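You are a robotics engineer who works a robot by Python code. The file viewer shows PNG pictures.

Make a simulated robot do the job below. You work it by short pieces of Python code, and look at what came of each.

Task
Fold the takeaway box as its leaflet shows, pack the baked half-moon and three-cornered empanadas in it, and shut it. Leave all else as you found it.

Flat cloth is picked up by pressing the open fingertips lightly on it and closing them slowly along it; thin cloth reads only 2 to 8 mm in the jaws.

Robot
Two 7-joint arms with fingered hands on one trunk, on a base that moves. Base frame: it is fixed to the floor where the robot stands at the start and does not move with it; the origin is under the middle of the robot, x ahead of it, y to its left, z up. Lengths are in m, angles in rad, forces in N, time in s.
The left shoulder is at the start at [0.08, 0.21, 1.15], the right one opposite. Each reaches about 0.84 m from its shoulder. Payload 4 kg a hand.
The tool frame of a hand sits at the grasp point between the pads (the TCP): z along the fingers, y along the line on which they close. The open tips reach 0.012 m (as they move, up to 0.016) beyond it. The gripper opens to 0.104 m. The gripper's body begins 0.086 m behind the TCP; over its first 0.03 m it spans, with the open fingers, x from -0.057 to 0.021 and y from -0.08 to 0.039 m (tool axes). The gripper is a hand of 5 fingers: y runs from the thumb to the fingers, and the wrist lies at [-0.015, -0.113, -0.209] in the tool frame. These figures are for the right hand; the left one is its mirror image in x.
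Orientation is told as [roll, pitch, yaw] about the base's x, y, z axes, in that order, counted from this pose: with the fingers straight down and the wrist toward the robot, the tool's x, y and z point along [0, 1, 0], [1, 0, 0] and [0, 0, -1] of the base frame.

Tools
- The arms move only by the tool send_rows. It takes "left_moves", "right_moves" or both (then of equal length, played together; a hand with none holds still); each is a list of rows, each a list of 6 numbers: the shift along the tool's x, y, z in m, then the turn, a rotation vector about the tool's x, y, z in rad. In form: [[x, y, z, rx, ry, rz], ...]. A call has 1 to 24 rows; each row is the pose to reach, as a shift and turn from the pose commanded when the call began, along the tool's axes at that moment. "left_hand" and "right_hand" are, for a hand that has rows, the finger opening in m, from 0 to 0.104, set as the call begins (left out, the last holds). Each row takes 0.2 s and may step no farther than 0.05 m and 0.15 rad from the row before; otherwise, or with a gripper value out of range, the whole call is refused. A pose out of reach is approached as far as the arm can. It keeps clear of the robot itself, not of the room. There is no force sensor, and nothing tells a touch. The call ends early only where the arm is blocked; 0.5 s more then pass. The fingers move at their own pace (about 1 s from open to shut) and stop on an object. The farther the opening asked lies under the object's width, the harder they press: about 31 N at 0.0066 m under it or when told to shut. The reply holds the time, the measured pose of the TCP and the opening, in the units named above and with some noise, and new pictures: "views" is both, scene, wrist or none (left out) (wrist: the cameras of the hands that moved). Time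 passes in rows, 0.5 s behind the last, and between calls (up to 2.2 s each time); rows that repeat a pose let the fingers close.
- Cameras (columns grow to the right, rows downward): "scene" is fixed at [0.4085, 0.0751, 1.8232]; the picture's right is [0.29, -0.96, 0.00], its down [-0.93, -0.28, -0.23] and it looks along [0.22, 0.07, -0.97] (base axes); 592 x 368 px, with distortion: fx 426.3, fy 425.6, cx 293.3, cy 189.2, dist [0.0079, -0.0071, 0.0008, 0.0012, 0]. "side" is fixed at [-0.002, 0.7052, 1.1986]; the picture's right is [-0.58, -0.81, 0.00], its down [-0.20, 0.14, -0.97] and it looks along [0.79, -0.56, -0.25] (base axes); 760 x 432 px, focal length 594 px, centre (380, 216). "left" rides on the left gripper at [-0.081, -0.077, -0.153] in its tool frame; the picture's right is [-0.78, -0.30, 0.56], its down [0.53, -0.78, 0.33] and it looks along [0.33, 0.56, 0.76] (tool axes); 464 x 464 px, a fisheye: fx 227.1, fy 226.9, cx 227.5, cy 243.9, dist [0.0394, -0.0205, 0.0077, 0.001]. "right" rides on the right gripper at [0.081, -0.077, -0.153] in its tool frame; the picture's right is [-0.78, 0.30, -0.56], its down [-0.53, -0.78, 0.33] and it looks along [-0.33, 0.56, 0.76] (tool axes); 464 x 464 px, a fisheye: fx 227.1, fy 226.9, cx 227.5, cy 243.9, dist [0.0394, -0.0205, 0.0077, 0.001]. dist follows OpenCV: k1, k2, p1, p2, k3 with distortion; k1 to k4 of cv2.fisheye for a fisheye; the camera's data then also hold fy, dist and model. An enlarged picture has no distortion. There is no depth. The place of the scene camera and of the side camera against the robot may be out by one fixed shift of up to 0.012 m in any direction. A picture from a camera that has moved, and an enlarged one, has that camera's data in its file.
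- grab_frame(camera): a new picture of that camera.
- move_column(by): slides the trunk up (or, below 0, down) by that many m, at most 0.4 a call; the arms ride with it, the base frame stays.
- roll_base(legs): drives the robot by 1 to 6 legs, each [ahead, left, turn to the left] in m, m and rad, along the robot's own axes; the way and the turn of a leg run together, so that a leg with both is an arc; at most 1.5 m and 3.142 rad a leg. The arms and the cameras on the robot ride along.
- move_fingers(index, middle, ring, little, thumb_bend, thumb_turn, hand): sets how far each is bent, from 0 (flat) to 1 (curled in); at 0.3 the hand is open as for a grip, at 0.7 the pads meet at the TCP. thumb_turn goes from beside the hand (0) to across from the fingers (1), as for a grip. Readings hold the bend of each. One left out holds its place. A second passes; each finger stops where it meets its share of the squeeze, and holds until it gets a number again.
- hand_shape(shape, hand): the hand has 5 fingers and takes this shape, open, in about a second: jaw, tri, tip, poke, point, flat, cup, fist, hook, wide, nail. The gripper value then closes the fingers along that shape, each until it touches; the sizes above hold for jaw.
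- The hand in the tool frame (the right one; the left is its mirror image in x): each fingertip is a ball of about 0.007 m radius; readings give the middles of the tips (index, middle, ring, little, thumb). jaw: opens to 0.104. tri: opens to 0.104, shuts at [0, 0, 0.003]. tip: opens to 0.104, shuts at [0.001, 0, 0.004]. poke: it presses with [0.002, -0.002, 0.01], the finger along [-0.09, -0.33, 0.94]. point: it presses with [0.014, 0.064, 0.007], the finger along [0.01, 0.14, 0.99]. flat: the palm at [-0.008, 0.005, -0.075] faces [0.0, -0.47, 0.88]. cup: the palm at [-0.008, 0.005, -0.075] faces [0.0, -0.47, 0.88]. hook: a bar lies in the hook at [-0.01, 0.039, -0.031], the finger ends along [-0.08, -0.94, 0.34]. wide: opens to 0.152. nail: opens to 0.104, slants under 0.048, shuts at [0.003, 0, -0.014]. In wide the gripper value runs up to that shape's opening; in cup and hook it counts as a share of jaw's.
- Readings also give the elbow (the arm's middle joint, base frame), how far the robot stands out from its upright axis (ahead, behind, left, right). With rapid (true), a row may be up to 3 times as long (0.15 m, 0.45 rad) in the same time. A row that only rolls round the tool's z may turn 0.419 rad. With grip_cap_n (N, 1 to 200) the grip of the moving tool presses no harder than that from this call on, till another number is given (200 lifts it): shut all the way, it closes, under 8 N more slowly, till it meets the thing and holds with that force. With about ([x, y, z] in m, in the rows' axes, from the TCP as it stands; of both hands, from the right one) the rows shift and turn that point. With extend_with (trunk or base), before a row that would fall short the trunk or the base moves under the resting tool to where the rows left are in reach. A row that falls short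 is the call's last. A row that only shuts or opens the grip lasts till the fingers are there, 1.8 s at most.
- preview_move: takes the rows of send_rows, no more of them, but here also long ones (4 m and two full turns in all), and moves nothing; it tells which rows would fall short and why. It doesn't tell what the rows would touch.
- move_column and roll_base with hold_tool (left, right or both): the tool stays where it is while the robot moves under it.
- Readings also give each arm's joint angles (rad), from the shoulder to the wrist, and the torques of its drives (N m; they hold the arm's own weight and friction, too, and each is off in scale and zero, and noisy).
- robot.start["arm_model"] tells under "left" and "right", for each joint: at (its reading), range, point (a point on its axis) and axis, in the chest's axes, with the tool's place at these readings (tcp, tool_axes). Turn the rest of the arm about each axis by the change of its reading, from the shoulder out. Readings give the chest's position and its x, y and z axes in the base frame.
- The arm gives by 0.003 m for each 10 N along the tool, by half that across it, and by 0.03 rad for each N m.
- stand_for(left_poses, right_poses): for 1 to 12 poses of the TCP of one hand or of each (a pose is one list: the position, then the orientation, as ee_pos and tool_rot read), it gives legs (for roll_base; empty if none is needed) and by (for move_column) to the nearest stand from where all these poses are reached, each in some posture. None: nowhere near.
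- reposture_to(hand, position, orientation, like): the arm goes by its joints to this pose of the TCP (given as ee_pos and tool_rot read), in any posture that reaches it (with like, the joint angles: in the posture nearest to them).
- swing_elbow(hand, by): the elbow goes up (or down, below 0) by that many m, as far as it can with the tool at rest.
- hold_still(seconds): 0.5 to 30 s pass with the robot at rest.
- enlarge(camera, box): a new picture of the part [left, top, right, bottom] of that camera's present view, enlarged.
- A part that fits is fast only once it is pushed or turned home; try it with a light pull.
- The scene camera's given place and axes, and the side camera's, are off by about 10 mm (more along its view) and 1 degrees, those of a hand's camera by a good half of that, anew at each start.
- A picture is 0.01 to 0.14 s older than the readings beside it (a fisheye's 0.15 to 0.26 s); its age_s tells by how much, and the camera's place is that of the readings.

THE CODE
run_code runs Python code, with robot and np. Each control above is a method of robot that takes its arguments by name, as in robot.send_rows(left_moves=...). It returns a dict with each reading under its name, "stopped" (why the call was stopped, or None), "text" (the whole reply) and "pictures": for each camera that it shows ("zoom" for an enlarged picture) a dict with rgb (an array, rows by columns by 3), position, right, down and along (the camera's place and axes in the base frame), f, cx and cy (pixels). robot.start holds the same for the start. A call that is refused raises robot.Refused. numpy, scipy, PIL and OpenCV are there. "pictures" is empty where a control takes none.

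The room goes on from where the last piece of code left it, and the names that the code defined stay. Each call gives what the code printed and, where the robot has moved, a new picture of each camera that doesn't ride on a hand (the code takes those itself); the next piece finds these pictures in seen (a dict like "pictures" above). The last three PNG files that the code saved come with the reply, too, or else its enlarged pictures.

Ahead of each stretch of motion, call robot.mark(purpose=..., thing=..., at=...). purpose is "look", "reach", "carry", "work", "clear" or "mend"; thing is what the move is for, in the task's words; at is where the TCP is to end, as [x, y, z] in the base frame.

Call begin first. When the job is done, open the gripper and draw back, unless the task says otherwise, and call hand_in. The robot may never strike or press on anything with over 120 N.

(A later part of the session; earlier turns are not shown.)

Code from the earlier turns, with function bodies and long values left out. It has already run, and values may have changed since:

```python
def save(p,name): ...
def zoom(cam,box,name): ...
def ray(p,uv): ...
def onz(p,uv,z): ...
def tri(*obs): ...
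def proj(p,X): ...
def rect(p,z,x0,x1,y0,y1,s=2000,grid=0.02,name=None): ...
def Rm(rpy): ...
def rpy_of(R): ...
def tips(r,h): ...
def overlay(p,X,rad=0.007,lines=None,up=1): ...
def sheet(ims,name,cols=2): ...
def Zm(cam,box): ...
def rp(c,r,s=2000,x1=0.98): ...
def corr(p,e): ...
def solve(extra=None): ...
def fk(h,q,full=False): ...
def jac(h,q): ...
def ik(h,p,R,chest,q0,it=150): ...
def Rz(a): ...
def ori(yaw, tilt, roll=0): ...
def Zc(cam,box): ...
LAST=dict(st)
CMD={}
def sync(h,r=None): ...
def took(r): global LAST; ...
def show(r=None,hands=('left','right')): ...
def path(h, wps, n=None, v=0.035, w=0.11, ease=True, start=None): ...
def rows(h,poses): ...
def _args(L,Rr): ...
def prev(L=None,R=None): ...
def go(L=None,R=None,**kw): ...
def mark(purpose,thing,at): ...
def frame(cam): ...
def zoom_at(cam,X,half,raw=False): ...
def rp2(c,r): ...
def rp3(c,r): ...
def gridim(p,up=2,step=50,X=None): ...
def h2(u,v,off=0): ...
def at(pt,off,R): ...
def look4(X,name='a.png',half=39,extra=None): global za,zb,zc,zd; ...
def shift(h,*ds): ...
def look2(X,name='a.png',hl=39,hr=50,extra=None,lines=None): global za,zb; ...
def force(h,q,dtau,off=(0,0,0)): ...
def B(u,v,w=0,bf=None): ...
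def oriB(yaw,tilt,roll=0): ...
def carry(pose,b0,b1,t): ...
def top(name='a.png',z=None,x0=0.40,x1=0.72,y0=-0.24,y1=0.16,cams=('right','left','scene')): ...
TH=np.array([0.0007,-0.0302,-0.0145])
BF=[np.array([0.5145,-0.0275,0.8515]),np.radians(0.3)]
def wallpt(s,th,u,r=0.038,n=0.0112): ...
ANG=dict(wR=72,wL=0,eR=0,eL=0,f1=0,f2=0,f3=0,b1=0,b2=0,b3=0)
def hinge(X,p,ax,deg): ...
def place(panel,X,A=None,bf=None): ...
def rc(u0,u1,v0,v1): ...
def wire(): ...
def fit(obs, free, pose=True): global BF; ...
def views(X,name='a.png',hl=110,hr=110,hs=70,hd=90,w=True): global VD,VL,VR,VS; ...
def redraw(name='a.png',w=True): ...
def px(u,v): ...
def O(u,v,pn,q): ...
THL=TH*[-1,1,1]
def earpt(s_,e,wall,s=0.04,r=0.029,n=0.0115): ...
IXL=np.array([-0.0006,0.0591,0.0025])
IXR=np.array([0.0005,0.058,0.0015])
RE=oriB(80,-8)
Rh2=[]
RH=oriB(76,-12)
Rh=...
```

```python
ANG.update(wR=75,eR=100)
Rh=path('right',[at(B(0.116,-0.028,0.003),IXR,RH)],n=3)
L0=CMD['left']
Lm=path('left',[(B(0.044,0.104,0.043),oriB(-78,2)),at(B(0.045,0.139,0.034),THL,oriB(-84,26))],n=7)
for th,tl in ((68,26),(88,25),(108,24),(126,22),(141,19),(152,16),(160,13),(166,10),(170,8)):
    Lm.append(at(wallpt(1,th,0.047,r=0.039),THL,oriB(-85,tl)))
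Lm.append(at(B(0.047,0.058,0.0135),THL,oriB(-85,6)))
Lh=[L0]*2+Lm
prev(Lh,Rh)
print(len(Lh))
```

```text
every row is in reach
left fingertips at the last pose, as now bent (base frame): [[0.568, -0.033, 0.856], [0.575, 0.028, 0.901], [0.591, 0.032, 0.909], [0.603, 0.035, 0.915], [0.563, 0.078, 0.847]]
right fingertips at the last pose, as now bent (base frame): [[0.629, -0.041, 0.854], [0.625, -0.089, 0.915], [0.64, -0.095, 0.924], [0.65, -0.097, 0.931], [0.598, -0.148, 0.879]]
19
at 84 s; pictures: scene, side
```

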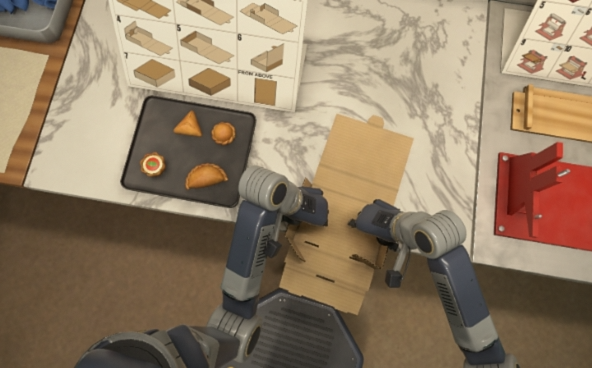

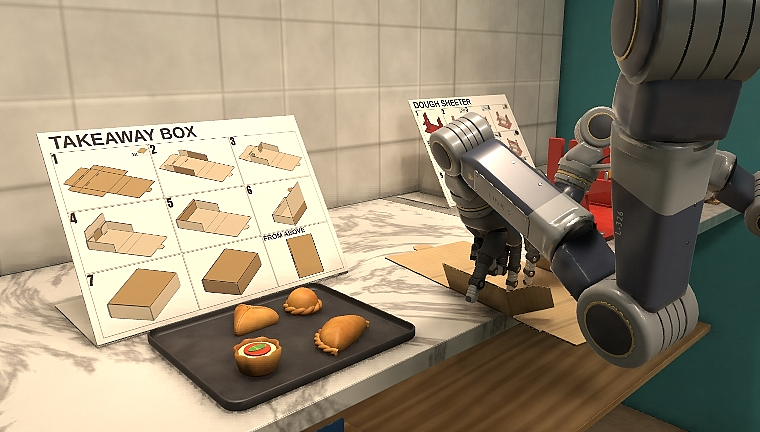

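```python
mark('work','takeaway box: left side wall',Lm[10][0])
r=go(Lm[:11],Rh,left_hand=0.046);show()
print((tips(LAST,'left')-BF[0])@Rz(BF[1]))
ANG.update(wL=126,eL=10)
views(B(0.0,0.04,0.02),hl=110,hr=110,hs=80,w=True)
```

```text
left pos [0.5676 0.045  0.89  ] dev mm [-0.2  4.7  2.5] drot [0.005 0.002 0.008] w 0.0471 nail
   q [-0.583, 0.262, 0.757, 1.653, 0.883, -1.841, -1.415] tau [-3.32, 7.38, -3.41, 3.99, 2.08, 0.77, -0.06] elbow [0.2948, 0.1665, 0.9433]
   tips [[-0.001, 0.0303, -0.0136], [0.0084, -0.0042, -0.0468], [0.0249, -0.007, -0.0566], [0.0359, -0.008, -0.0613], [-0.0021, -0.0328, -0.0142]] bend [0.61, 0.93, 0.95, 0.96, 0.38, 1.0]
right pos [ 0.6164 -0.0923  0.8741] dev mm [1.7 1.2 6.1] drot [ 0.011 -0.011 -0.002] w 0.0898 nail
   q [0.675, 0.707, -1.194, 1.616, 0.941, -1.478, -0.63] tau [-1.52, 5.07, 0.34, 2.11, 0.2, 0.05, -0.08] elbow [0.3885, -0.3433, 1.0015]
   tips [[-0.0018, 0.0442, 0.005], [-0.009, -0.0044, -0.0472], [-0.0247, -0.0065, -0.0555], [-0.0353, -0.0086, -0.0622], [0.0003, -0.0588, 0.0023]] bend [0.4, 0.93, 0.95, 0.96, 0.33, 0.97]
chest [0.1699, 0.0012, 1.2372] t 87.4
[[0.0515 0.0305 0.0623]
 [0.0566 0.0755 0.0804]
 [0.0725 0.0833 0.0884]
 [0.0832 0.087  0.0924]
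 [0.0447 0.089  0.0396]]
at 92 s; pictures: scene, side, a.png
```

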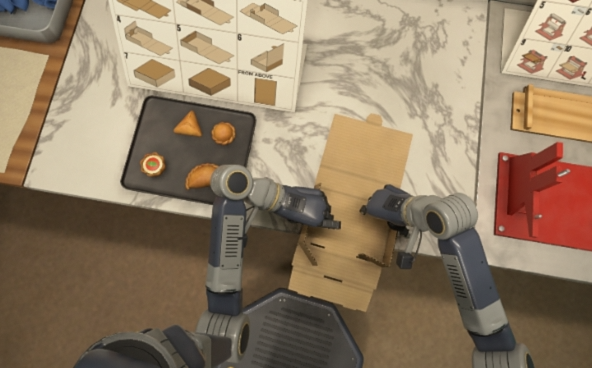

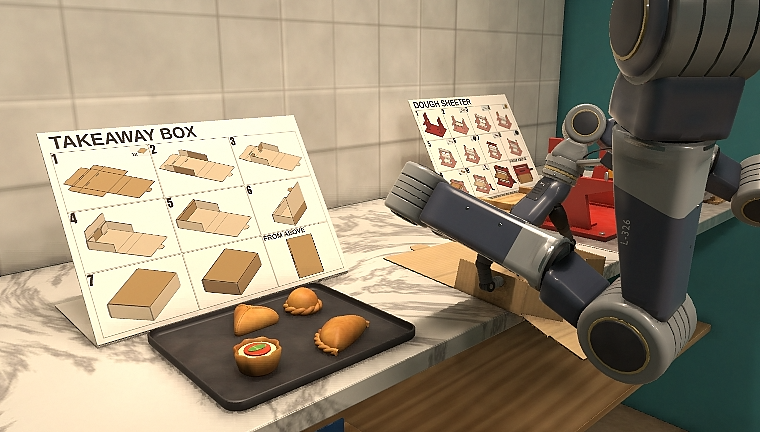

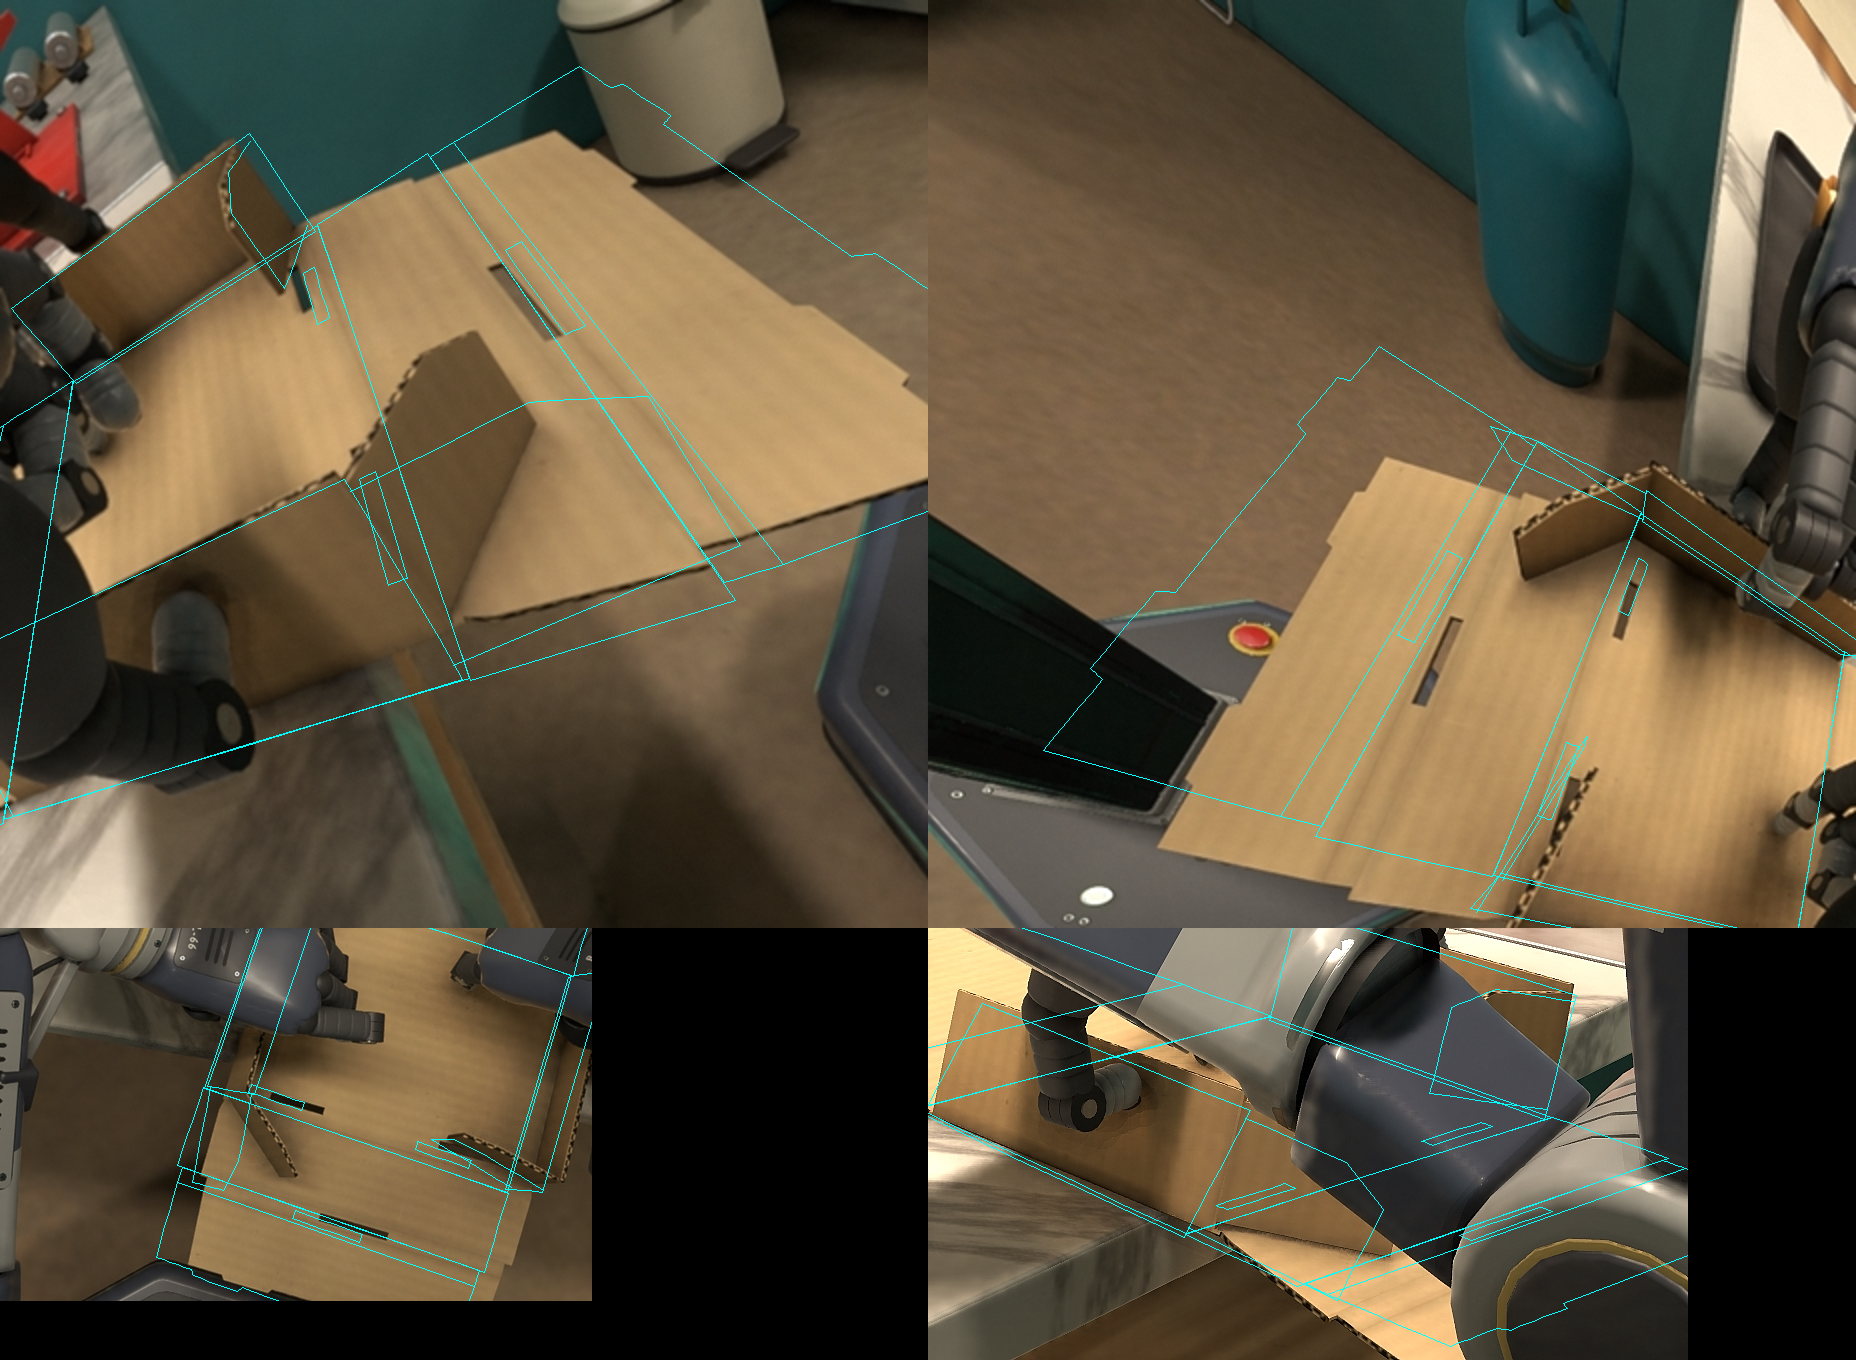

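```python
ANG.update(wL=105,eL=52,f1=-15)
fit([O(297,1104,'base',(0.009,0.0535)),O(353,1227,'f2',(-0.0545,0)),O(527,302,'f2',(-0.0545,0)),O(1437,661,'f2',(-0.0545,0)),O(556,131,'f3',(-0.105,-0.0915)),O(1385,458,'f3',(-0.105,0.0915)),O(1158,847,'f3',(-0.105,-0.0915)),O(189,1261,'f3',(-0.105,0.0915)),O(1618,638,'base',(0.009,0.0365)),O(307,311,'base',(0.009,-0.0365)),
 O(960,990,'wL',(0.14,0.146,-0.003)),O(1653,466,'wL',(0.002,0.146,-0.0015)),O(1521,531,'eL',(-0.057,0.1337)),O(1526,578,'eL',(-0.057,0.1005)),O(535,425,'eL',(-0.057,0.1005,-0.003)),O(1573,984,'wR',(0.002,-0.146)),O(233,141,'wR',(0.002,-0.146,-0.0015)),O(561,1182,'wR',(0.002,-0.146,-0.0015)),O(1594,768,'eR',(-0.057,-0.1337,-0.0015)),O(281,293,'eR',(-0.057,-0.1005,-0.0015))],['wL','eL','f1','wR','eR'])
redraw()
```

```text
BF [ 0.5179 -0.0206  0.8515] 0.47 {'wL': np.float64(103.8), 'eL': np.float64(51.4), 'f1': np.float64(-17.1), 'wR': np.float64(83.1), 'eR': np.float64(101.4)} res mm [0.4 0.7 2.1 1.2 1.2 1.9 0.8 1.5 0.6 1.7 1.  1.5 1.1 0.4 0.6 0.9 2.3 0.8
 0.2 0. ]
at 92 s; pictures: a.png
```

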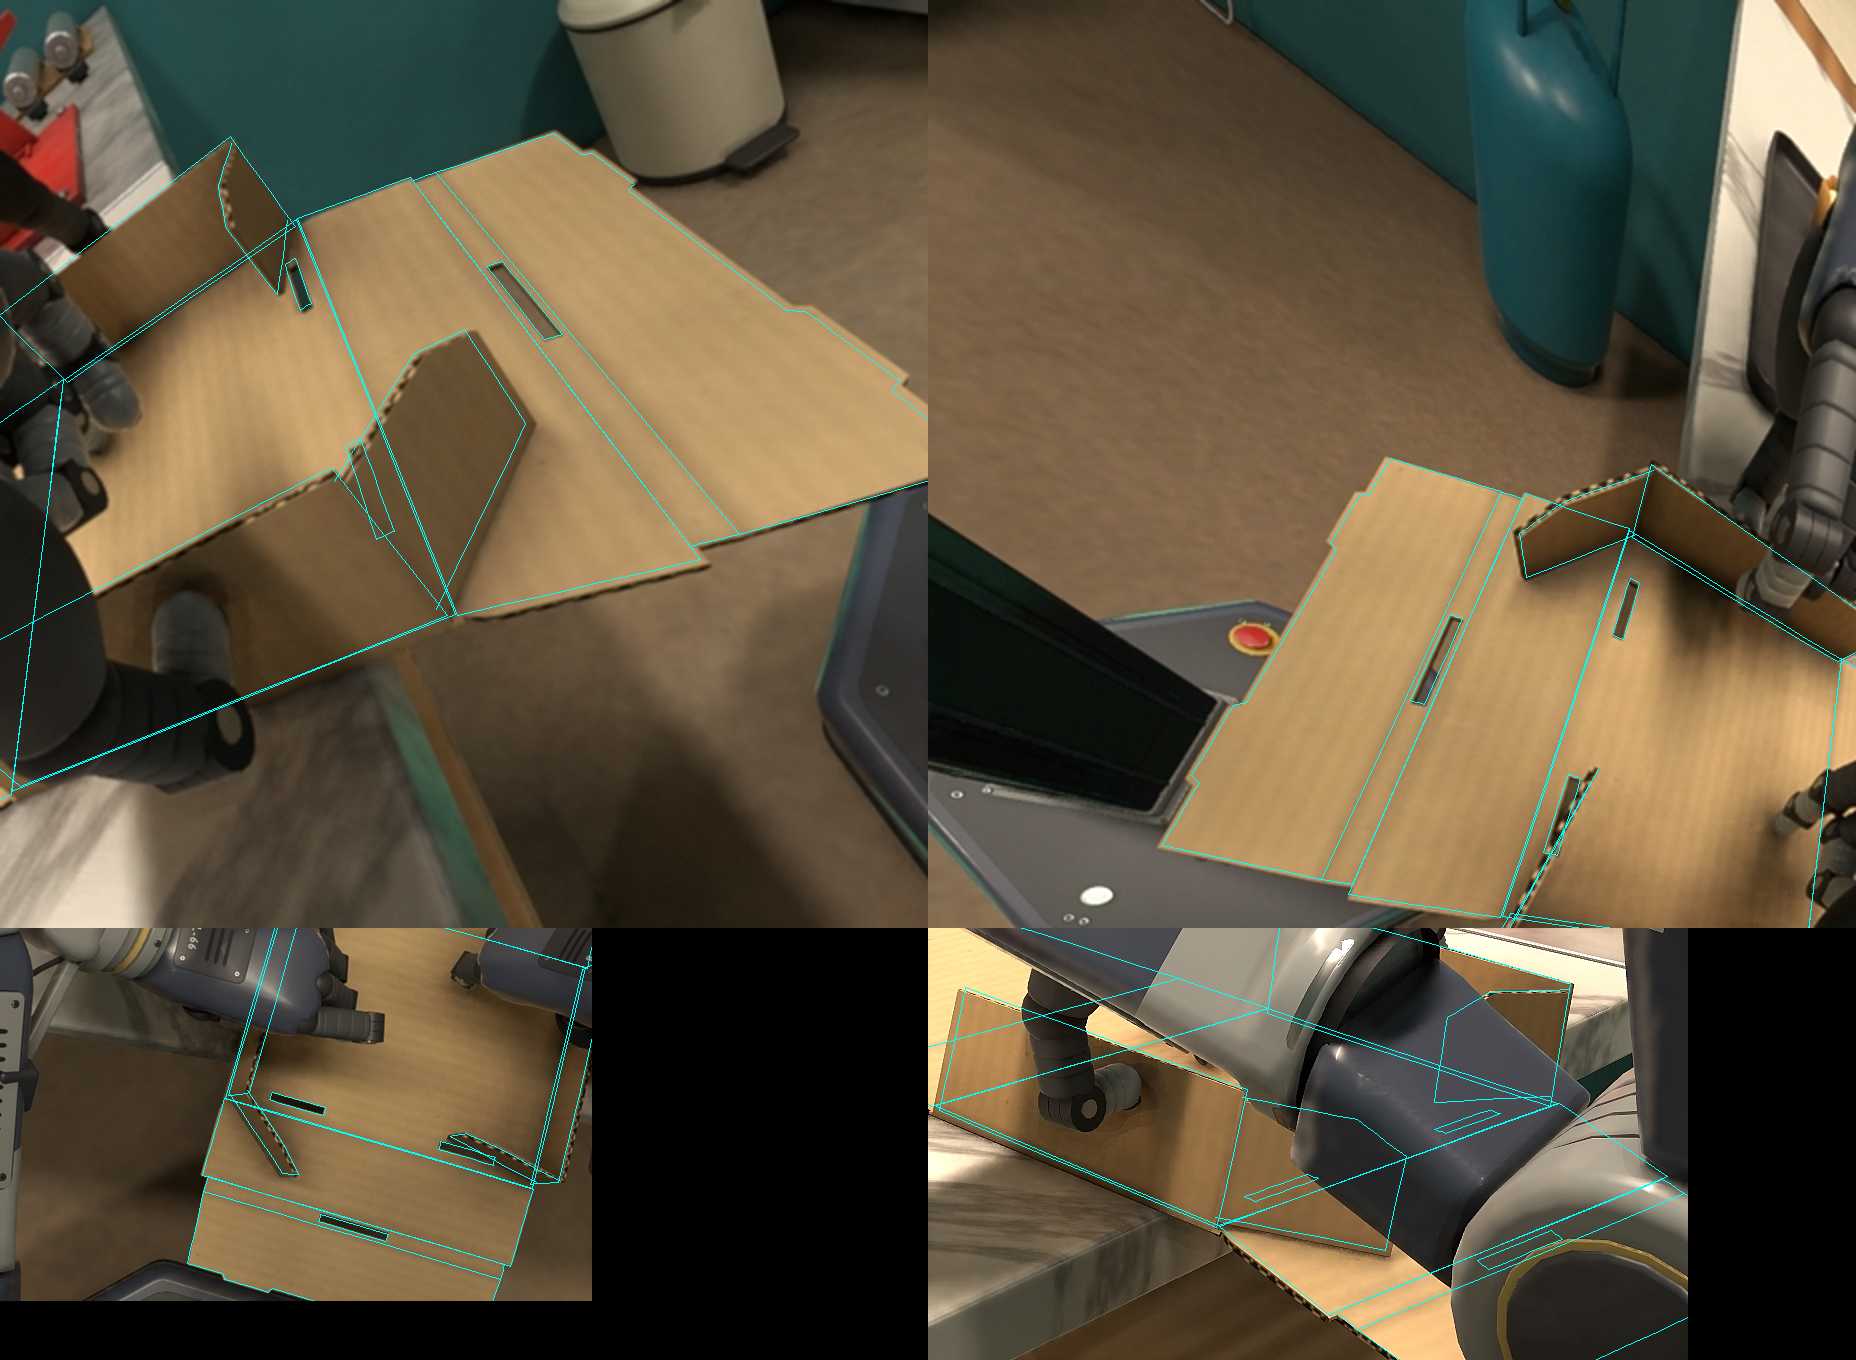

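```python
LE=oriB(-80,-4)
pI=CMD['left'][0]+CMD['left'][1]@IXL
Lh=path('left',[(CMD['left'][0]+[0,0.018,0.008],oriB(-84,20)),at(B(0.005,0.085,0.08),IXL,oriB(-82,8)),at(B(-0.034,0.108,0.062),IXL,oriB(-80,-1)),at(earpt(1,15,68,r=0.032,n=0.012),IXL,LE)],n=9)
for e,wl in ((42,69),(70,69),(97,66),(122,60),(142,55),(157,51),(167,48)):
    Lh.append(at(earpt(1,e,wl,r=0.031,n=0.0105),IXL,LE))
for p,R in Lh: print(((p+R@IXL-BF[0])@Rz(BF[1])).round(3),end=' ')
pv=prev(Lh,None)
if 'every row is in reach' in pv['text']:
    mark('work','takeaway box: left ear',Lh[-1][0])
    r=go(Lh,None,left_hand=0.104);show()
    ANG.update(wL=45,eL=165,f1=-5)
    views(B(0.02,0.07,0.02),hl=90,hr=90,hs=80,w=True)
```

```text
[0.055 0.016 0.06 ] [0.055 0.03  0.064] [0.046 0.047 0.071] [0.027 0.067 0.079] [0.006 0.084 0.08 ] [-0.017  0.099  0.073] [-0.033  0.108  0.063] [-0.038  0.108  0.049] [-0.039  0.109  0.028] [-0.034  0.089  0.035] [-0.02   0.076  0.04 ] [-0.002  0.072  0.043] [0.016 0.079 0.045] [0.028 0.089 0.042] [0.035 0.098 0.038] [0.039 0.105 0.033] every row is in reach
left fingertips at the last pose, as now bent (base frame): [[0.55, 0.112, 0.904], [0.554, 0.145, 0.939], [0.569, 0.15, 0.948], [0.58, 0.153, 0.954], [0.539, 0.172, 0.909]]
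left pos [0.5461 0.1424 0.8926] dev mm [0.2 0.2 1.1] drot [-0.001  0.002  0.001] w 0.0895 nail
   q [1.084, 0.473, -1.225, 1.881, 0.993, -1.684, -0.927] tau [-0.06, 5.44, 1.66, 4.28, 0.49, 0.42, -0.05] elbow [0.2947, 0.3341, 0.97]
   tips [[0.0005, 0.0548, 0.0027], [0.0084, -0.0042, -0.0468], [0.0249, -0.007, -0.0566], [0.0359, -0.008, -0.0613], [-0.0002, -0.0587, 0.0016]] bend [0.34, 0.93, 0.95, 0.96, 0.34, 0.97]
right pos [ 0.6167 -0.0916  0.8745] dev mm [2.  1.9 6.5] drot [ 0.015 -0.011  0.   ] w 0.0908 nail
   q [0.677, 0.705, -1.194, 1.618, 0.942, -1.478, -0.63] tau [-1.43, 5.03, 0.49, 1.71, -0.08, 0.19, -0.14] elbow [0.3875, -0.3388, 1.0034]
   tips [[-0.0009, 0.048, 0.0059], [-0.009, -0.0044, -0.0472], [-0.0247, -0.0065, -0.0555], [-0.0353, -0.0086, -0.0622], [0.0003, -0.0588, 0.0023]] bend [0.37, 0.93, 0.95, 0.96, 0.33, 0.97]
chest [0.1706, -0.0011, 1.2384] t 99.4
at 104 s; pictures: scene, side, a.png
```

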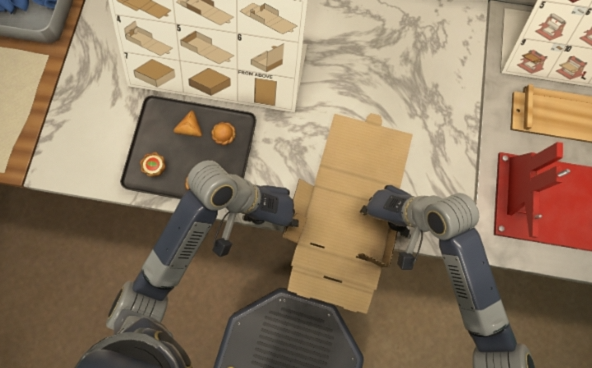

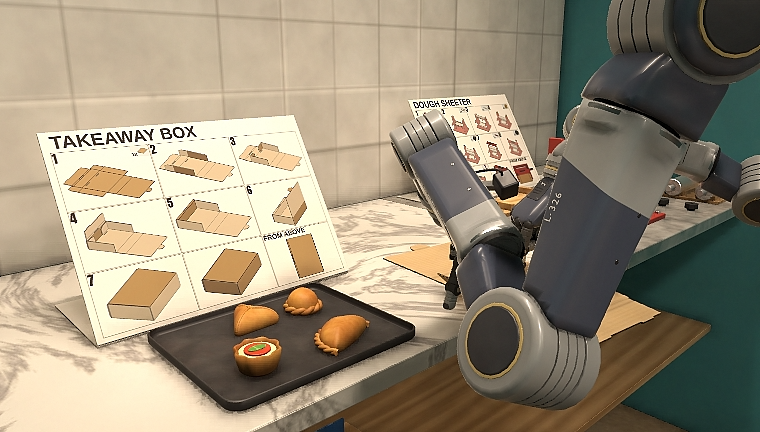

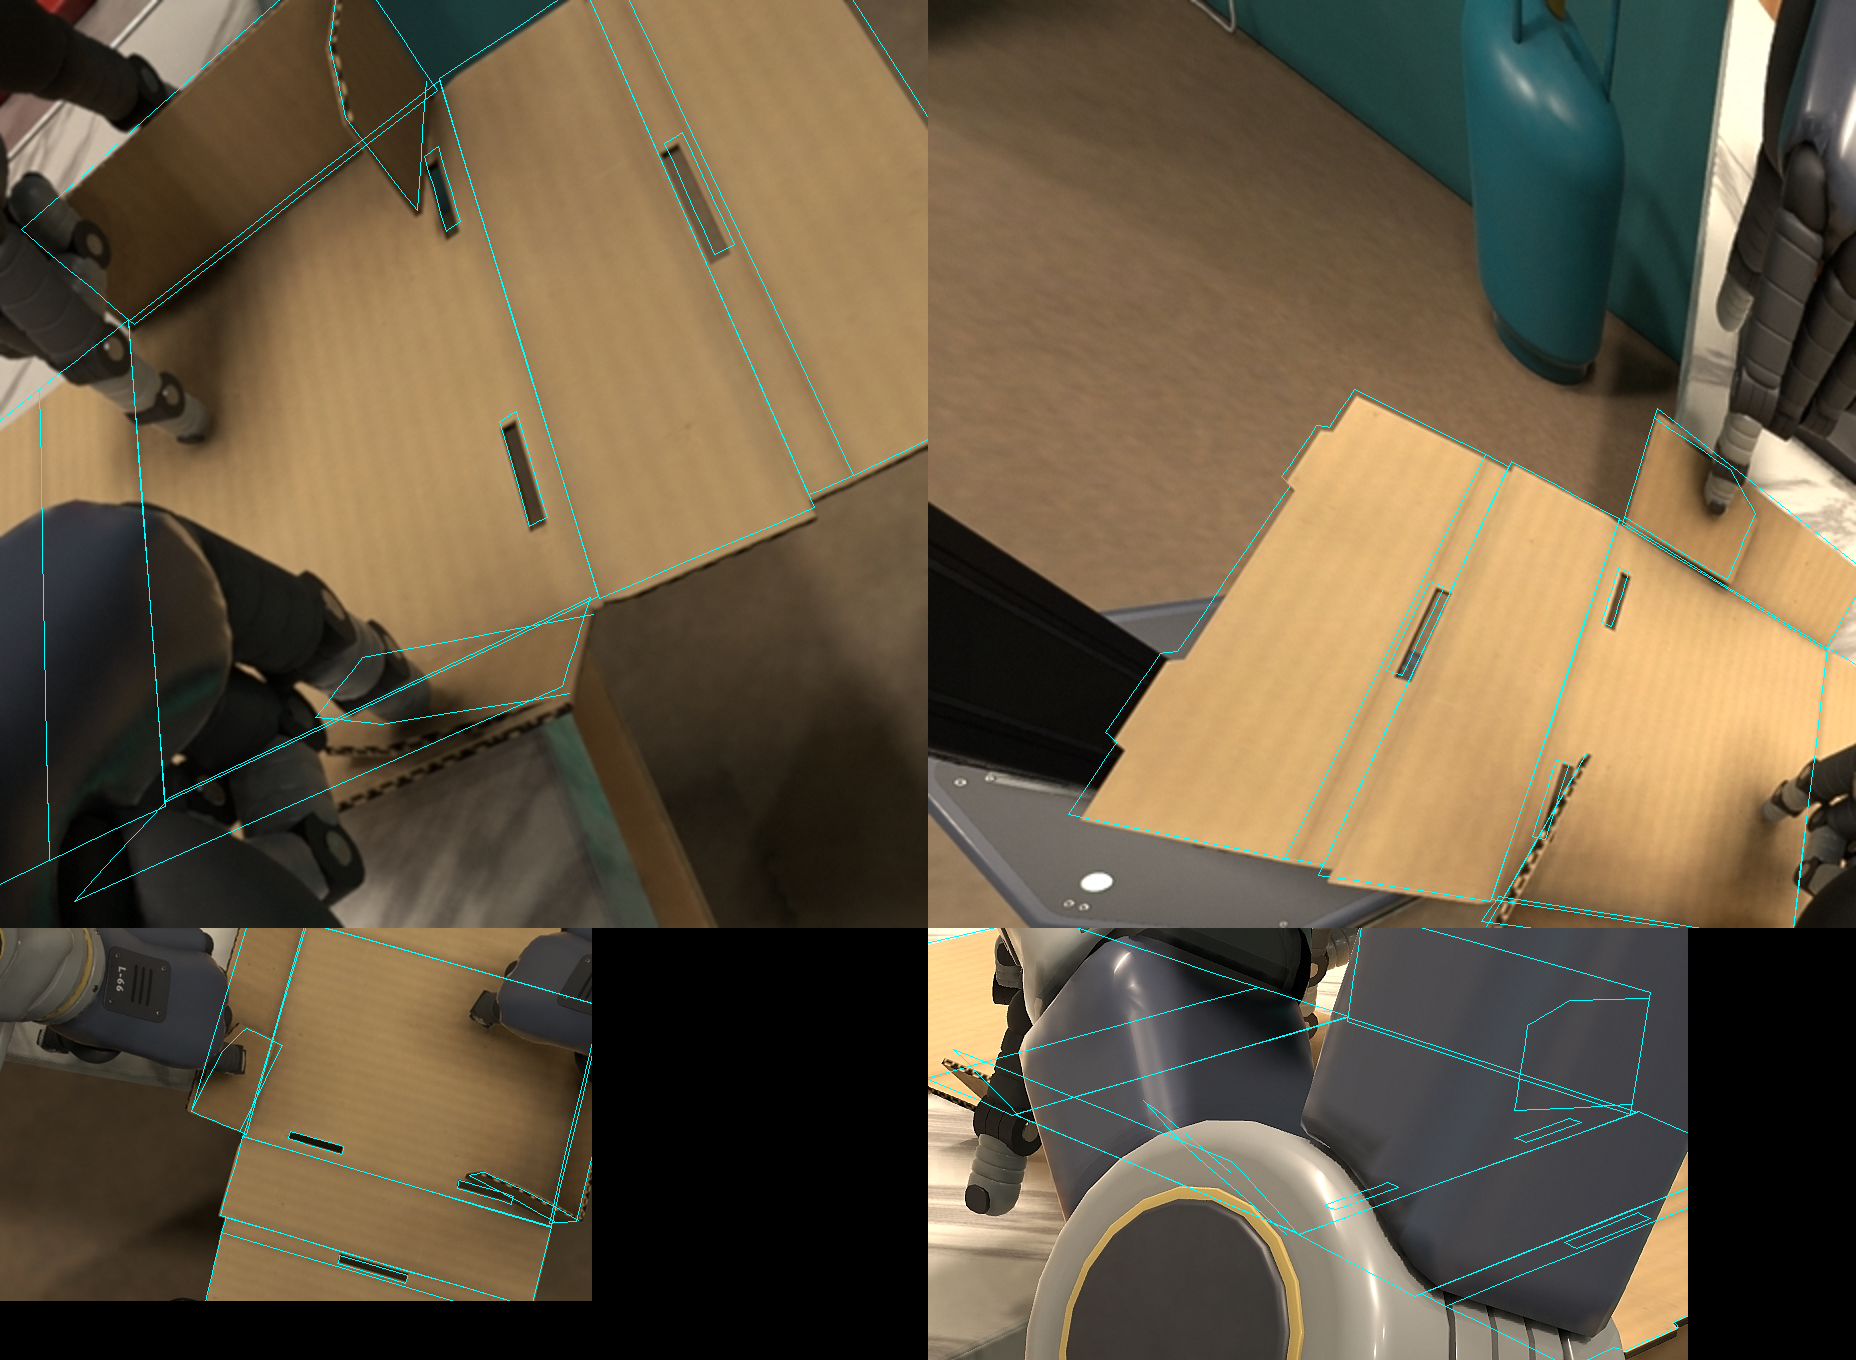

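```python
THL=np.array([-0.001,-0.0305,-0.0146]);IXLc=np.array([-0.002,0.030,-0.0135])
LH=oriB(-85,-17)
p0=CMD['left'][0]
Lh=path('left',[(p0+[0.012,-0.028,0.004],oriB(-81,-5)),at(B(0.092,0.15,0.05),THL,oriB(-83,-10)),at(B(0.107,0.143,0.029),THL,oriB(-85,-15)),at(B(0.107,0.125,0.023),THL,LH),at(B(0.107,0.1075,0.0195),THL,LH)],n=10)
for p,R in Lh: print(((p+R@IXLc-BF[0])@Rz(BF[1])).round(3),end=' ')
pv=prev(Lh,None)
if 'every row is in reach' in pv['text']:
    mark('work','takeaway box: left side wall',Lh[-1][0])
    r=go(Lh,None,left_hand=0.046);show()
    for h in ('left','right'): print((tips(LAST,h)-BF[0])@Rz(BF[1]))
    ANG.update(wL=88,eL=98,f1=-7)
    views(B(0.03,0.0,0.02),hl=120,hr=120,hs=80,w=True)
```

```text
[0.036 0.119 0.054] [0.041 0.107 0.055] [0.05  0.101 0.054] [0.068 0.096 0.05 ] [0.09  0.093 0.043] [0.103 0.089 0.032] [0.111 0.086 0.014] [0.111 0.074 0.006] [0.111 0.061 0.003] [0.111 0.05  0.001] every row is in reach
left fingertips at the last pose, as now bent (base frame): [[0.63, 0.018, 0.829], [0.637, 0.055, 0.895], [0.653, 0.056, 0.904], [0.664, 0.057, 0.91], [0.621, 0.121, 0.865]]
left pos [0.6271 0.0646 0.8522] dev mm [-0.3  1.5  4.1] drot [-0.009  0.002  0.   ] w 0.0483 nail
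   q [0.457, 0.778, -1.162, 1.428, 0.96, -1.484, -0.749] tau [-1.31, 6.07, 0.41, 3.4, 0.25, 0.67, -0.11] elbow [0.4255, 0.3172, 1.0182]
   tips [[-0.0014, 0.0301, -0.0177], [0.0084, -0.0042, -0.0468], [0.0246, -0.0064, -0.0545], [0.0359, -0.008, -0.0613], [-0.0002, -0.0332, -0.0142]] bend [0.63, 0.93, 0.95, 0.96, 0.38, 1.0]
right pos [ 0.6162 -0.0907  0.8741] dev mm [1.5 2.8 6.1] drot [ 0.014 -0.013 -0.001] w 0.0913 nail
   q [0.677, 0.705, -1.194, 1.618, 0.941, -1.477, -0.628] tau [-0.72, 4.75, 0.02, 1.99, 0.05, -0.28, -0.14] elbow [0.3875, -0.3388, 1.0034]
   tips [[0.0009, 0.0468, 0.0046], [-0.009, -0.0044, -0.0472], [-0.0247, -0.0065, -0.0555], [-0.0353, -0.0086, -0.0622], [0.0003, -0.0588, 0.0023]] bend [0.38, 0.93, 0.95, 0.96, 0.33, 0.97]
chest [0.1704, -0.0004, 1.2377] t 108.7
[[0.1115 0.0504 0.0091]
 [0.1192 0.0758 0.0467]
 [0.1354 0.0771 0.0547]
 [0.1467 0.0777 0.0616]
 [0.1074 0.1119 0.0237]]
[[ 0.1101 -0.0276  0.0091]
 [ 0.1073 -0.069   0.0698]
 [ 0.1221 -0.0739  0.0785]
 [ 0.132  -0.0778  0.0856]
 [ 0.0805 -0.1265  0.0316]]
at 113 s; pictures: scene, side, a.png
```

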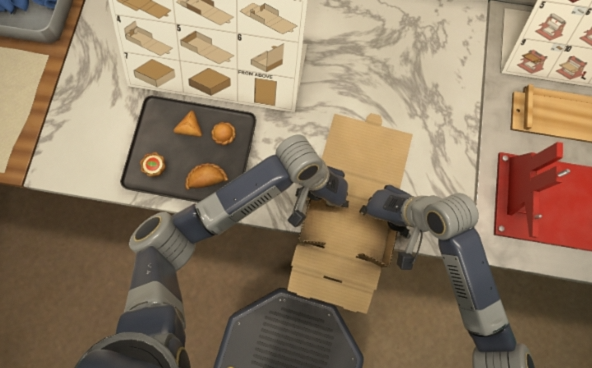

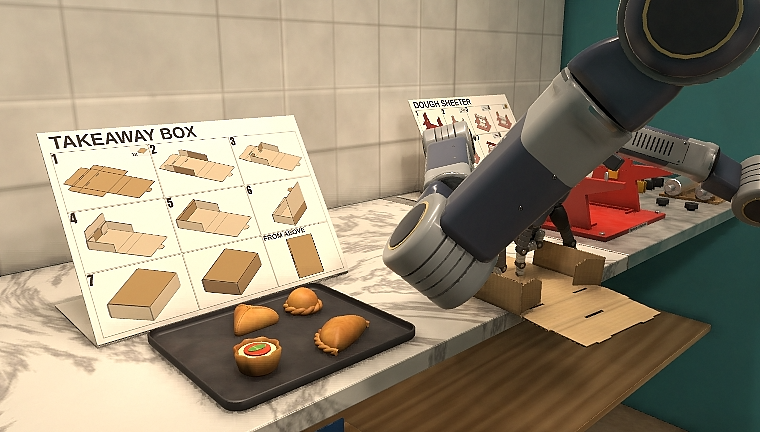

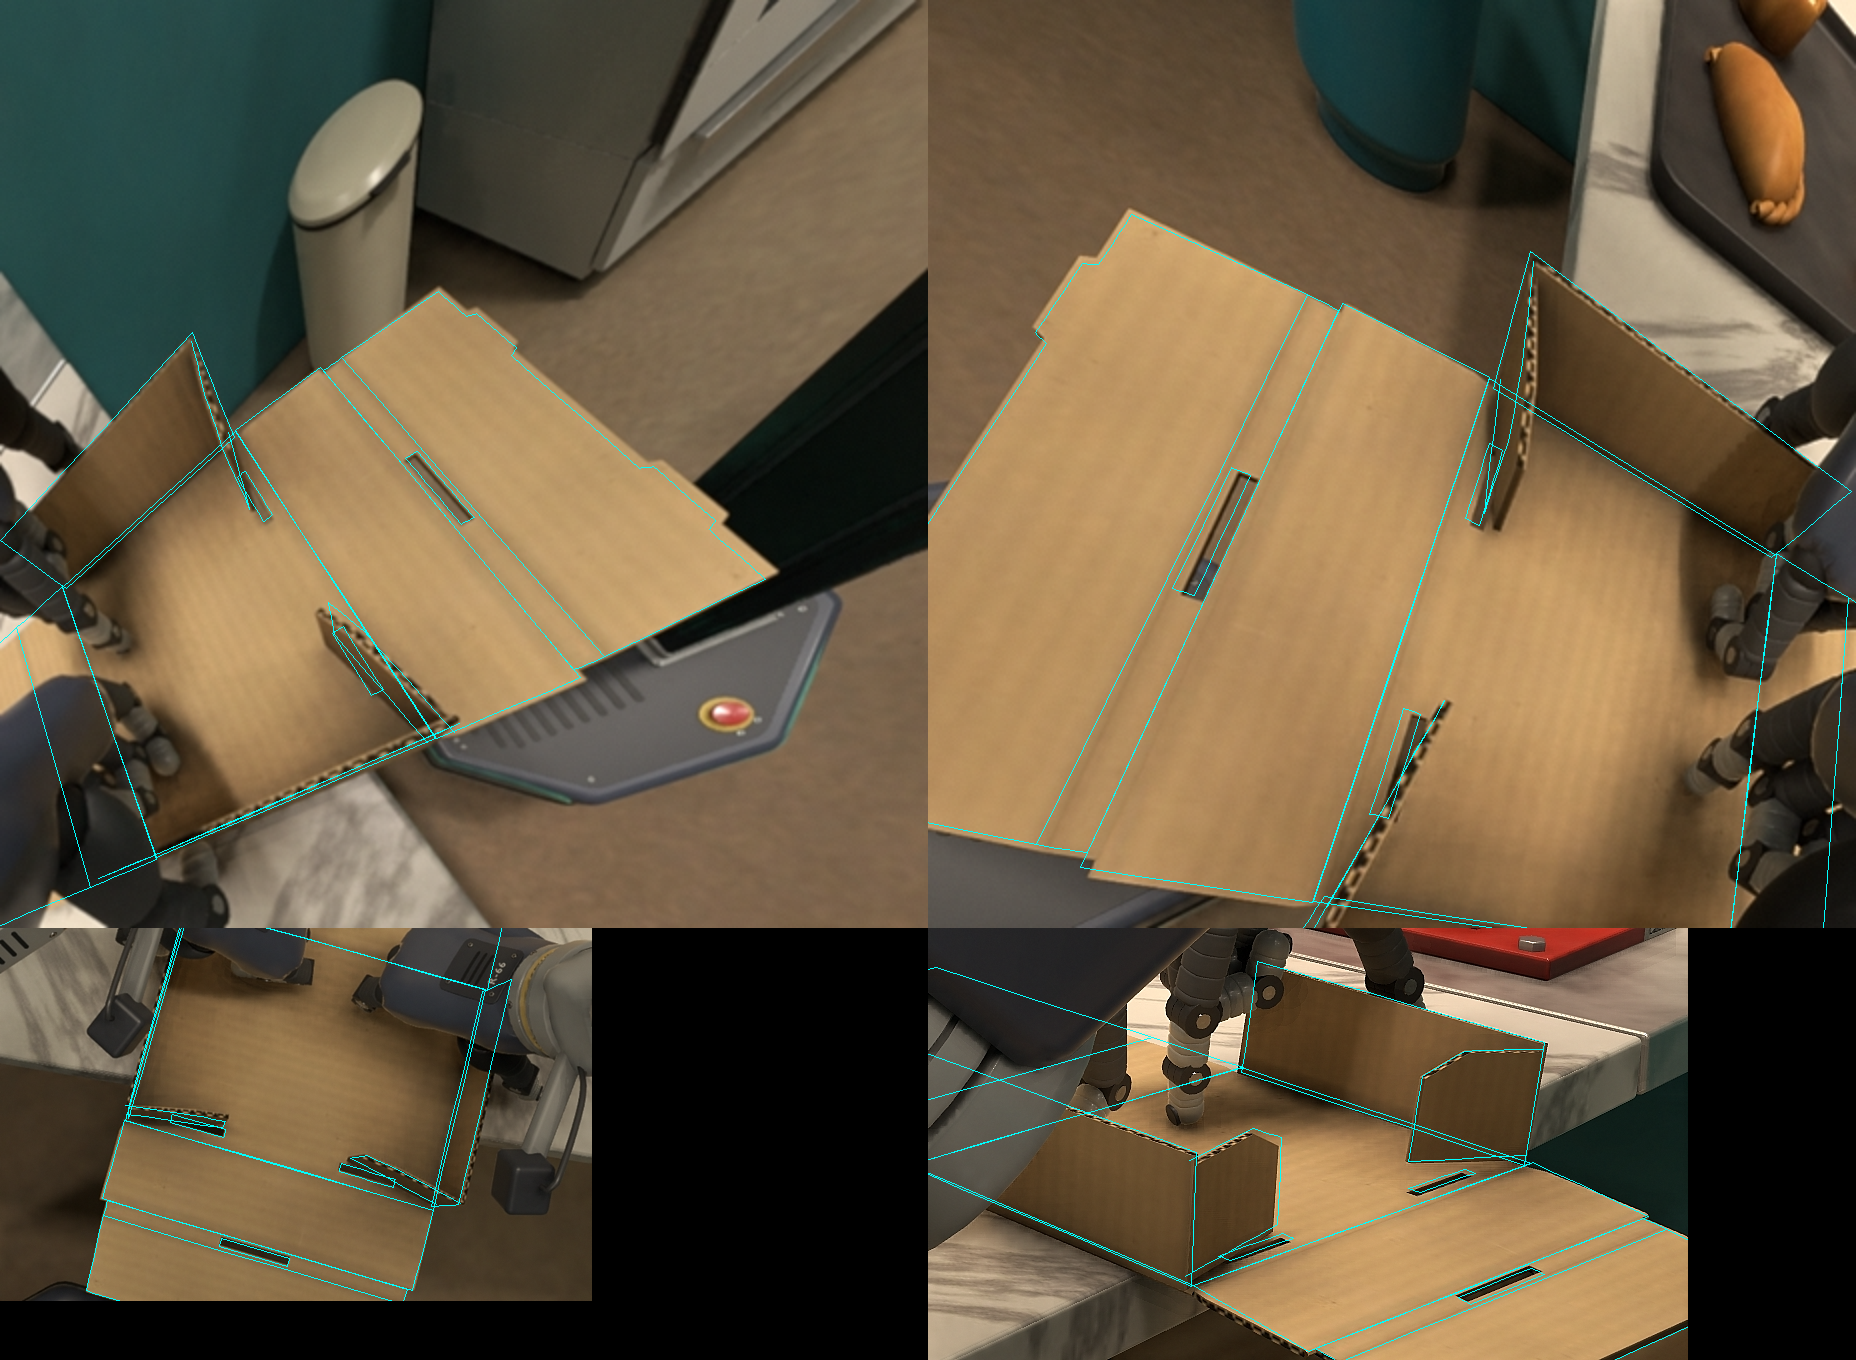

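```python
fit([O(255,1252,'f2',(-0.0545,0)),O(440,487,'f2',(-0.0545,0)),O(1220,537,'f2',(-0.0545,0)),O(1500,1284,'f2',(-0.0545,0)),O(1442,1183,'base',(0.009,-0.0535)),O(439,287,'f3',(-0.105,-0.0915)),O(777,571,'f3',(-0.105,0.0915)),O(1130,208,'f3',(-0.105,0.0915)),O(87,1290,'f3',(-0.105,0.0915)),O(434,1207,'base',(0,-0.097)),
 O(1535,263,'wL',(0.002,0.146,-0.0015)),O(457,719,'wL',(0.002,0.146,-0.0015)),O(1198,1156,'wL',(0.002,0.146,-0.0015)),O(129,1107,'wL',(0.002,0.146,-0.0015)),O(1524,465,'eL',(-0.057,0.1337,-0.0015)),O(1497,529,'eL',(-0.057,0.1005,-0.0015)),O(227,1116,'eL',(-0.057,0.1337,-0.0015)),O(321,611,'eL',(-0.057,0.1337,-0.0015)),
 O(1546,1044,'wR',(0.002,-0.146)),O(461,1202,'wR',(0.002,-0.146,-0.0015)),O(192,340,'wR',(0.002,-0.146,-0.0015)),O(1447,703,'eR',(-0.057,-0.1337,-0.0015)),O(1422,1077,'eR',(-0.057,-0.1337,-0.0015))],['wL','eL','f1','wR','eR'])
def chain(f1,f2,f3,s=0.037,n=0.0115,v=-0.03):
    A=dict(ANG);A.update(f1=f1,f2=f2,f3=f3); return place('f3',[(-0.059-s,v,-n)],A)[0]
def toB(X): return (np.array(X)-BF[0])@Rz(BF[1])
eq=[(-6,0,0),(8,6,5),(22,13,10),(35,20,16),(45,27,22),(51,35,29),(52,43,36),(50,51,43),(45,58,50),(39,65,57)]
for q in eq: print(q,toB(chain(*q)).round(3))
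RF=oriB(30,28)
Rh=path('right',[(CMD['right'][0]+[0,0,0.06],RH),at(B(-0.06,-0.08,0.09),TH,oriB(50,15)),at(B(-0.122,-0.045,0.0),TH,RF),at(B(-0.10,-0.03,-0.027),TH,RF)],n=20)
prev(None,Rh)
for yaw,tl in ((0,55),(20,55),(35,55),(10,30),(5,0)):
    prev(None,[at(B(-0.0105,-0.025,0.03),np.array([0,-0.027,0.0025]),oriB(yaw,tl))])
```

```text
BF [ 0.5186 -0.0204  0.8515] 0.63 {'wL': np.float64(91.4), 'eL': np.float64(103.5), 'f1': np.float64(-5.9), 'wR': np.float64(83.2), 'eR': np.float64(102.5)} res mm [0.3 1.3 2.2 0.5 1.2 0.8 1.5 0.1 0.4 1.  1.8 0.5 1.5 1.  1.4 1.7 1.1 1.8
 1.4 1.  2.2 0.7 0.5]
(-6, 0, 0) [-0.094 -0.03  -0.021]
(8, 6, 5) [-0.096 -0.03   0.01 ]
(22, 13, 10) [-0.087 -0.03   0.041]
(35, 20, 16) [-0.068 -0.03   0.066]
(45, 27, 22) [-0.046 -0.03   0.08 ]
(51, 35, 29) [-0.026 -0.03   0.084]
(52, 43, 36) [-0.013 -0.03   0.081]
(50, 51, 43) [-0.006 -0.03   0.075]
(45, 58, 50) [-0.005 -0.03   0.068]
(39, 65, 57) [-0.005 -0.03   0.06 ]
every row is in reach
right fingertips at the last pose, as now bent (base frame): [[0.49, -0.008, 0.848], [0.431, -0.055, 0.865], [0.433, -0.072, 0.871], [0.435, -0.083, 0.877], [0.404, -0.06, 0.796]]
every row is in reach
right fingertips at the last pose, as now bent (base frame): [[0.557, -0.043, 0.952], [0.481, -0.054, 0.929], [0.473, -0.07, 0.931], [0.467, -0.081, 0.934], [0.489, -0.045, 0.856]]
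every row is in reach
right fingertips at the last pose, as now bent (base frame): [[0.553, -0.026, 0.952], [0.486, -0.062, 0.929], [0.484, -0.08, 0.931], [0.482, -0.093, 0.934], [0.491, -0.051, 0.856]]
every row is in reach
right fingertips at the last pose, as now bent (base frame): [[0.547, -0.015, 0.952], [0.491, -0.067, 0.929], [0.494, -0.085, 0.931], [0.495, -0.098, 0.934], [0.493, -0.055, 0.856]]
every row is in reach
right fingertips at the last pose, as now bent (base frame): [[0.581, -0.029, 0.925], [0.505, -0.054, 0.936], [0.501, -0.071, 0.941], [0.499, -0.082, 0.947], [0.481, -0.049, 0.866]]
every row is in reach
right fingertips at the last pose, as now bent (base frame): [[0.594, -0.035, 0.882], [0.532, -0.051, 0.931], [0.53, -0.067, 0.939], [0.531, -0.078, 0.946], [0.476, -0.047, 0.882]]
at 115 s; pictures: scene, side
```

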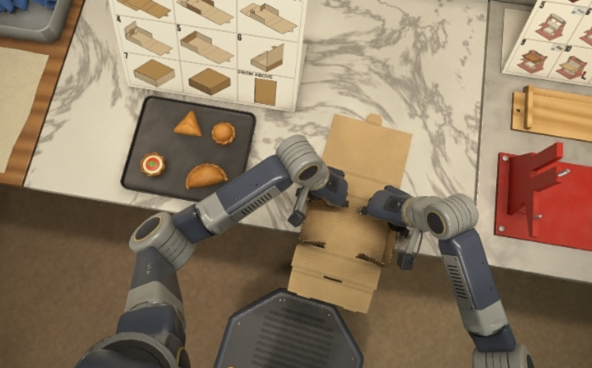

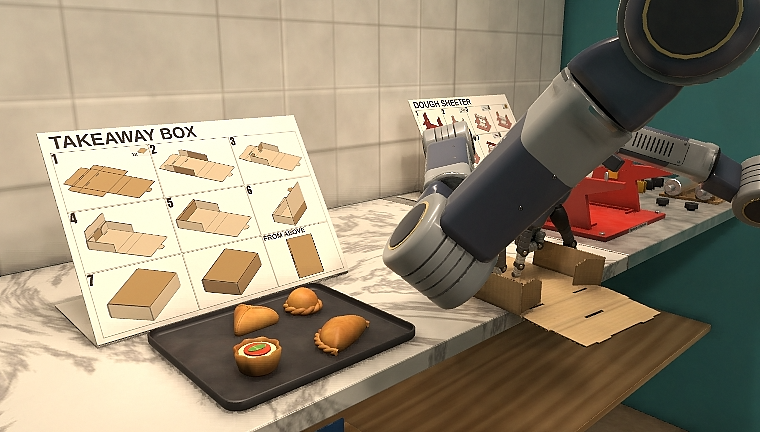

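```python
p0,Rc=CMD['right'];dv=Rz(BF[1])@np.array([0,1,0.]);du=Rz(BF[1])@np.array([1,0,0.]);dw=np.array([0,0,1.])
Rh=[(p0-0.0125*dv+0.005*dw,Rc),(p0-0.0125*dv+0.006*dw,Rc),(p0-0.014*dv+0.014*dw,Rc)]
RF=oriB(30,28)
Rh+=path('right',[(p0-0.016*dv+0.062*dw,oriB(72,-6)),at(B(-0.04,-0.085,0.085),TH,oriB(52,12)),at(B(-0.122,-0.045,0.015),TH,oriB(32,26)),at(B(-0.124,-0.04,-0.02),TH,RF),at(B(-0.098,-0.03,-0.025),TH,RF)],n=16,start=Rh[-1])
Lh=shift('left',0.001*dv,0.0022*dv-0.001*dw)
for p,R in Rh: print(toB(p+R@TH).round(3),end=' ')
pv=prev(Lh,Rh)
if 'every row is in reach' in pv['text']:
    mark('reach','takeaway box: front wall',Rh[-1][0])
    r=go(Lh,Rh,right_hand=0.046);show()
    for h in ('left','right'): print(toB(tips(LAST,h))[[0,4]])
    ANG.update(wL=88,wR=90)
    views(B(-0.03,0.0,0.02),hl=120,hr=130,hs=80,w=True)
```

```text
[ 0.087 -0.112  0.042] [ 0.087 -0.112  0.043] [ 0.087 -0.113  0.051] [ 0.086 -0.115  0.073] [ 0.086 -0.117  0.092] [ 0.084 -0.117  0.096] [ 0.073 -0.115  0.094] [ 0.052 -0.11   0.092] [ 0.021 -0.103  0.09 ] [-0.012 -0.094  0.088] [-0.04  -0.085  0.085] [-0.064 -0.076  0.078] [-0.088 -0.066  0.064] [-0.107 -0.057  0.046] [-0.118 -0.049  0.028] [-0.122 -0.044  0.01 ] [-0.124 -0.041 -0.015] [-0.119 -0.037 -0.023] [-0.098 -0.03  -0.025] every row is in reach
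left fingertips at the last pose, as now bent (base frame): [[0.628, 0.037, 0.856], [0.637, 0.056, 0.896], [0.653, 0.058, 0.904], [0.664, 0.059, 0.91], [0.624, 0.089, 0.87]]
right fingertips at the last pose, as now bent (base frame): [[0.495, -0.006, 0.854], [0.432, -0.055, 0.867], [0.435, -0.072, 0.873], [0.437, -0.083, 0.879], [0.406, -0.06, 0.798]]
left pos [0.627  0.0641 0.8532] dev mm [-0.3 -1.2  6.1] drot [-0.015  0.001 -0.003] w 0.0416 nail
   q [0.456, 0.78, -1.159, 1.428, 0.967, -1.484, -0.752] tau [-0.11, 6.99, 0.34, 1.13, -0.77, -0.32, -0.18] elbow [0.4282, 0.3183, 1.0186]
   tips [[-0.0016, 0.0258, -0.0165], [0.0099, -0.0034, -0.049], [0.0251, -0.0068, -0.057], [0.0354, -0.0081, -0.0634], [-0.0006, -0.0291, -0.0148]] bend [0.67, 0.94, 0.96, 0.97, 0.42, 1.0]
right pos [ 0.4511 -0.0343  0.8282] dev mm [1.  0.8 0.3] drot [-0.002 -0.004  0.003] w 0.0478 nail
   q [0.126, -0.883, -0.278, 2.018, 1.185, -0.356, -1.581] tau [-0.39, -3.95, -0.79, 6.32, 0.41, 0.21, -0.14] elbow [0.0064, -0.1839, 1.062]
   tips [[0.0009, 0.031, -0.0137], [-0.009, -0.0044, -0.0472], [-0.0247, -0.0065, -0.0555], [-0.0353, -0.0086, -0.0622], [0.001, -0.0306, -0.0138]] bend [0.61, 0.93, 0.95, 0.96, 0.39, 1.0]
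chest [0.1701, -0.0005, 1.236] t 120.6
[[0.1101 0.0539 0.0104]
 [0.1068 0.107  0.024 ]]
[[-0.0501 -0.0018  0.0034]
 [-0.0971 -0.0291 -0.0256]]
at 121 s; pictures: scene, side, a.png
```

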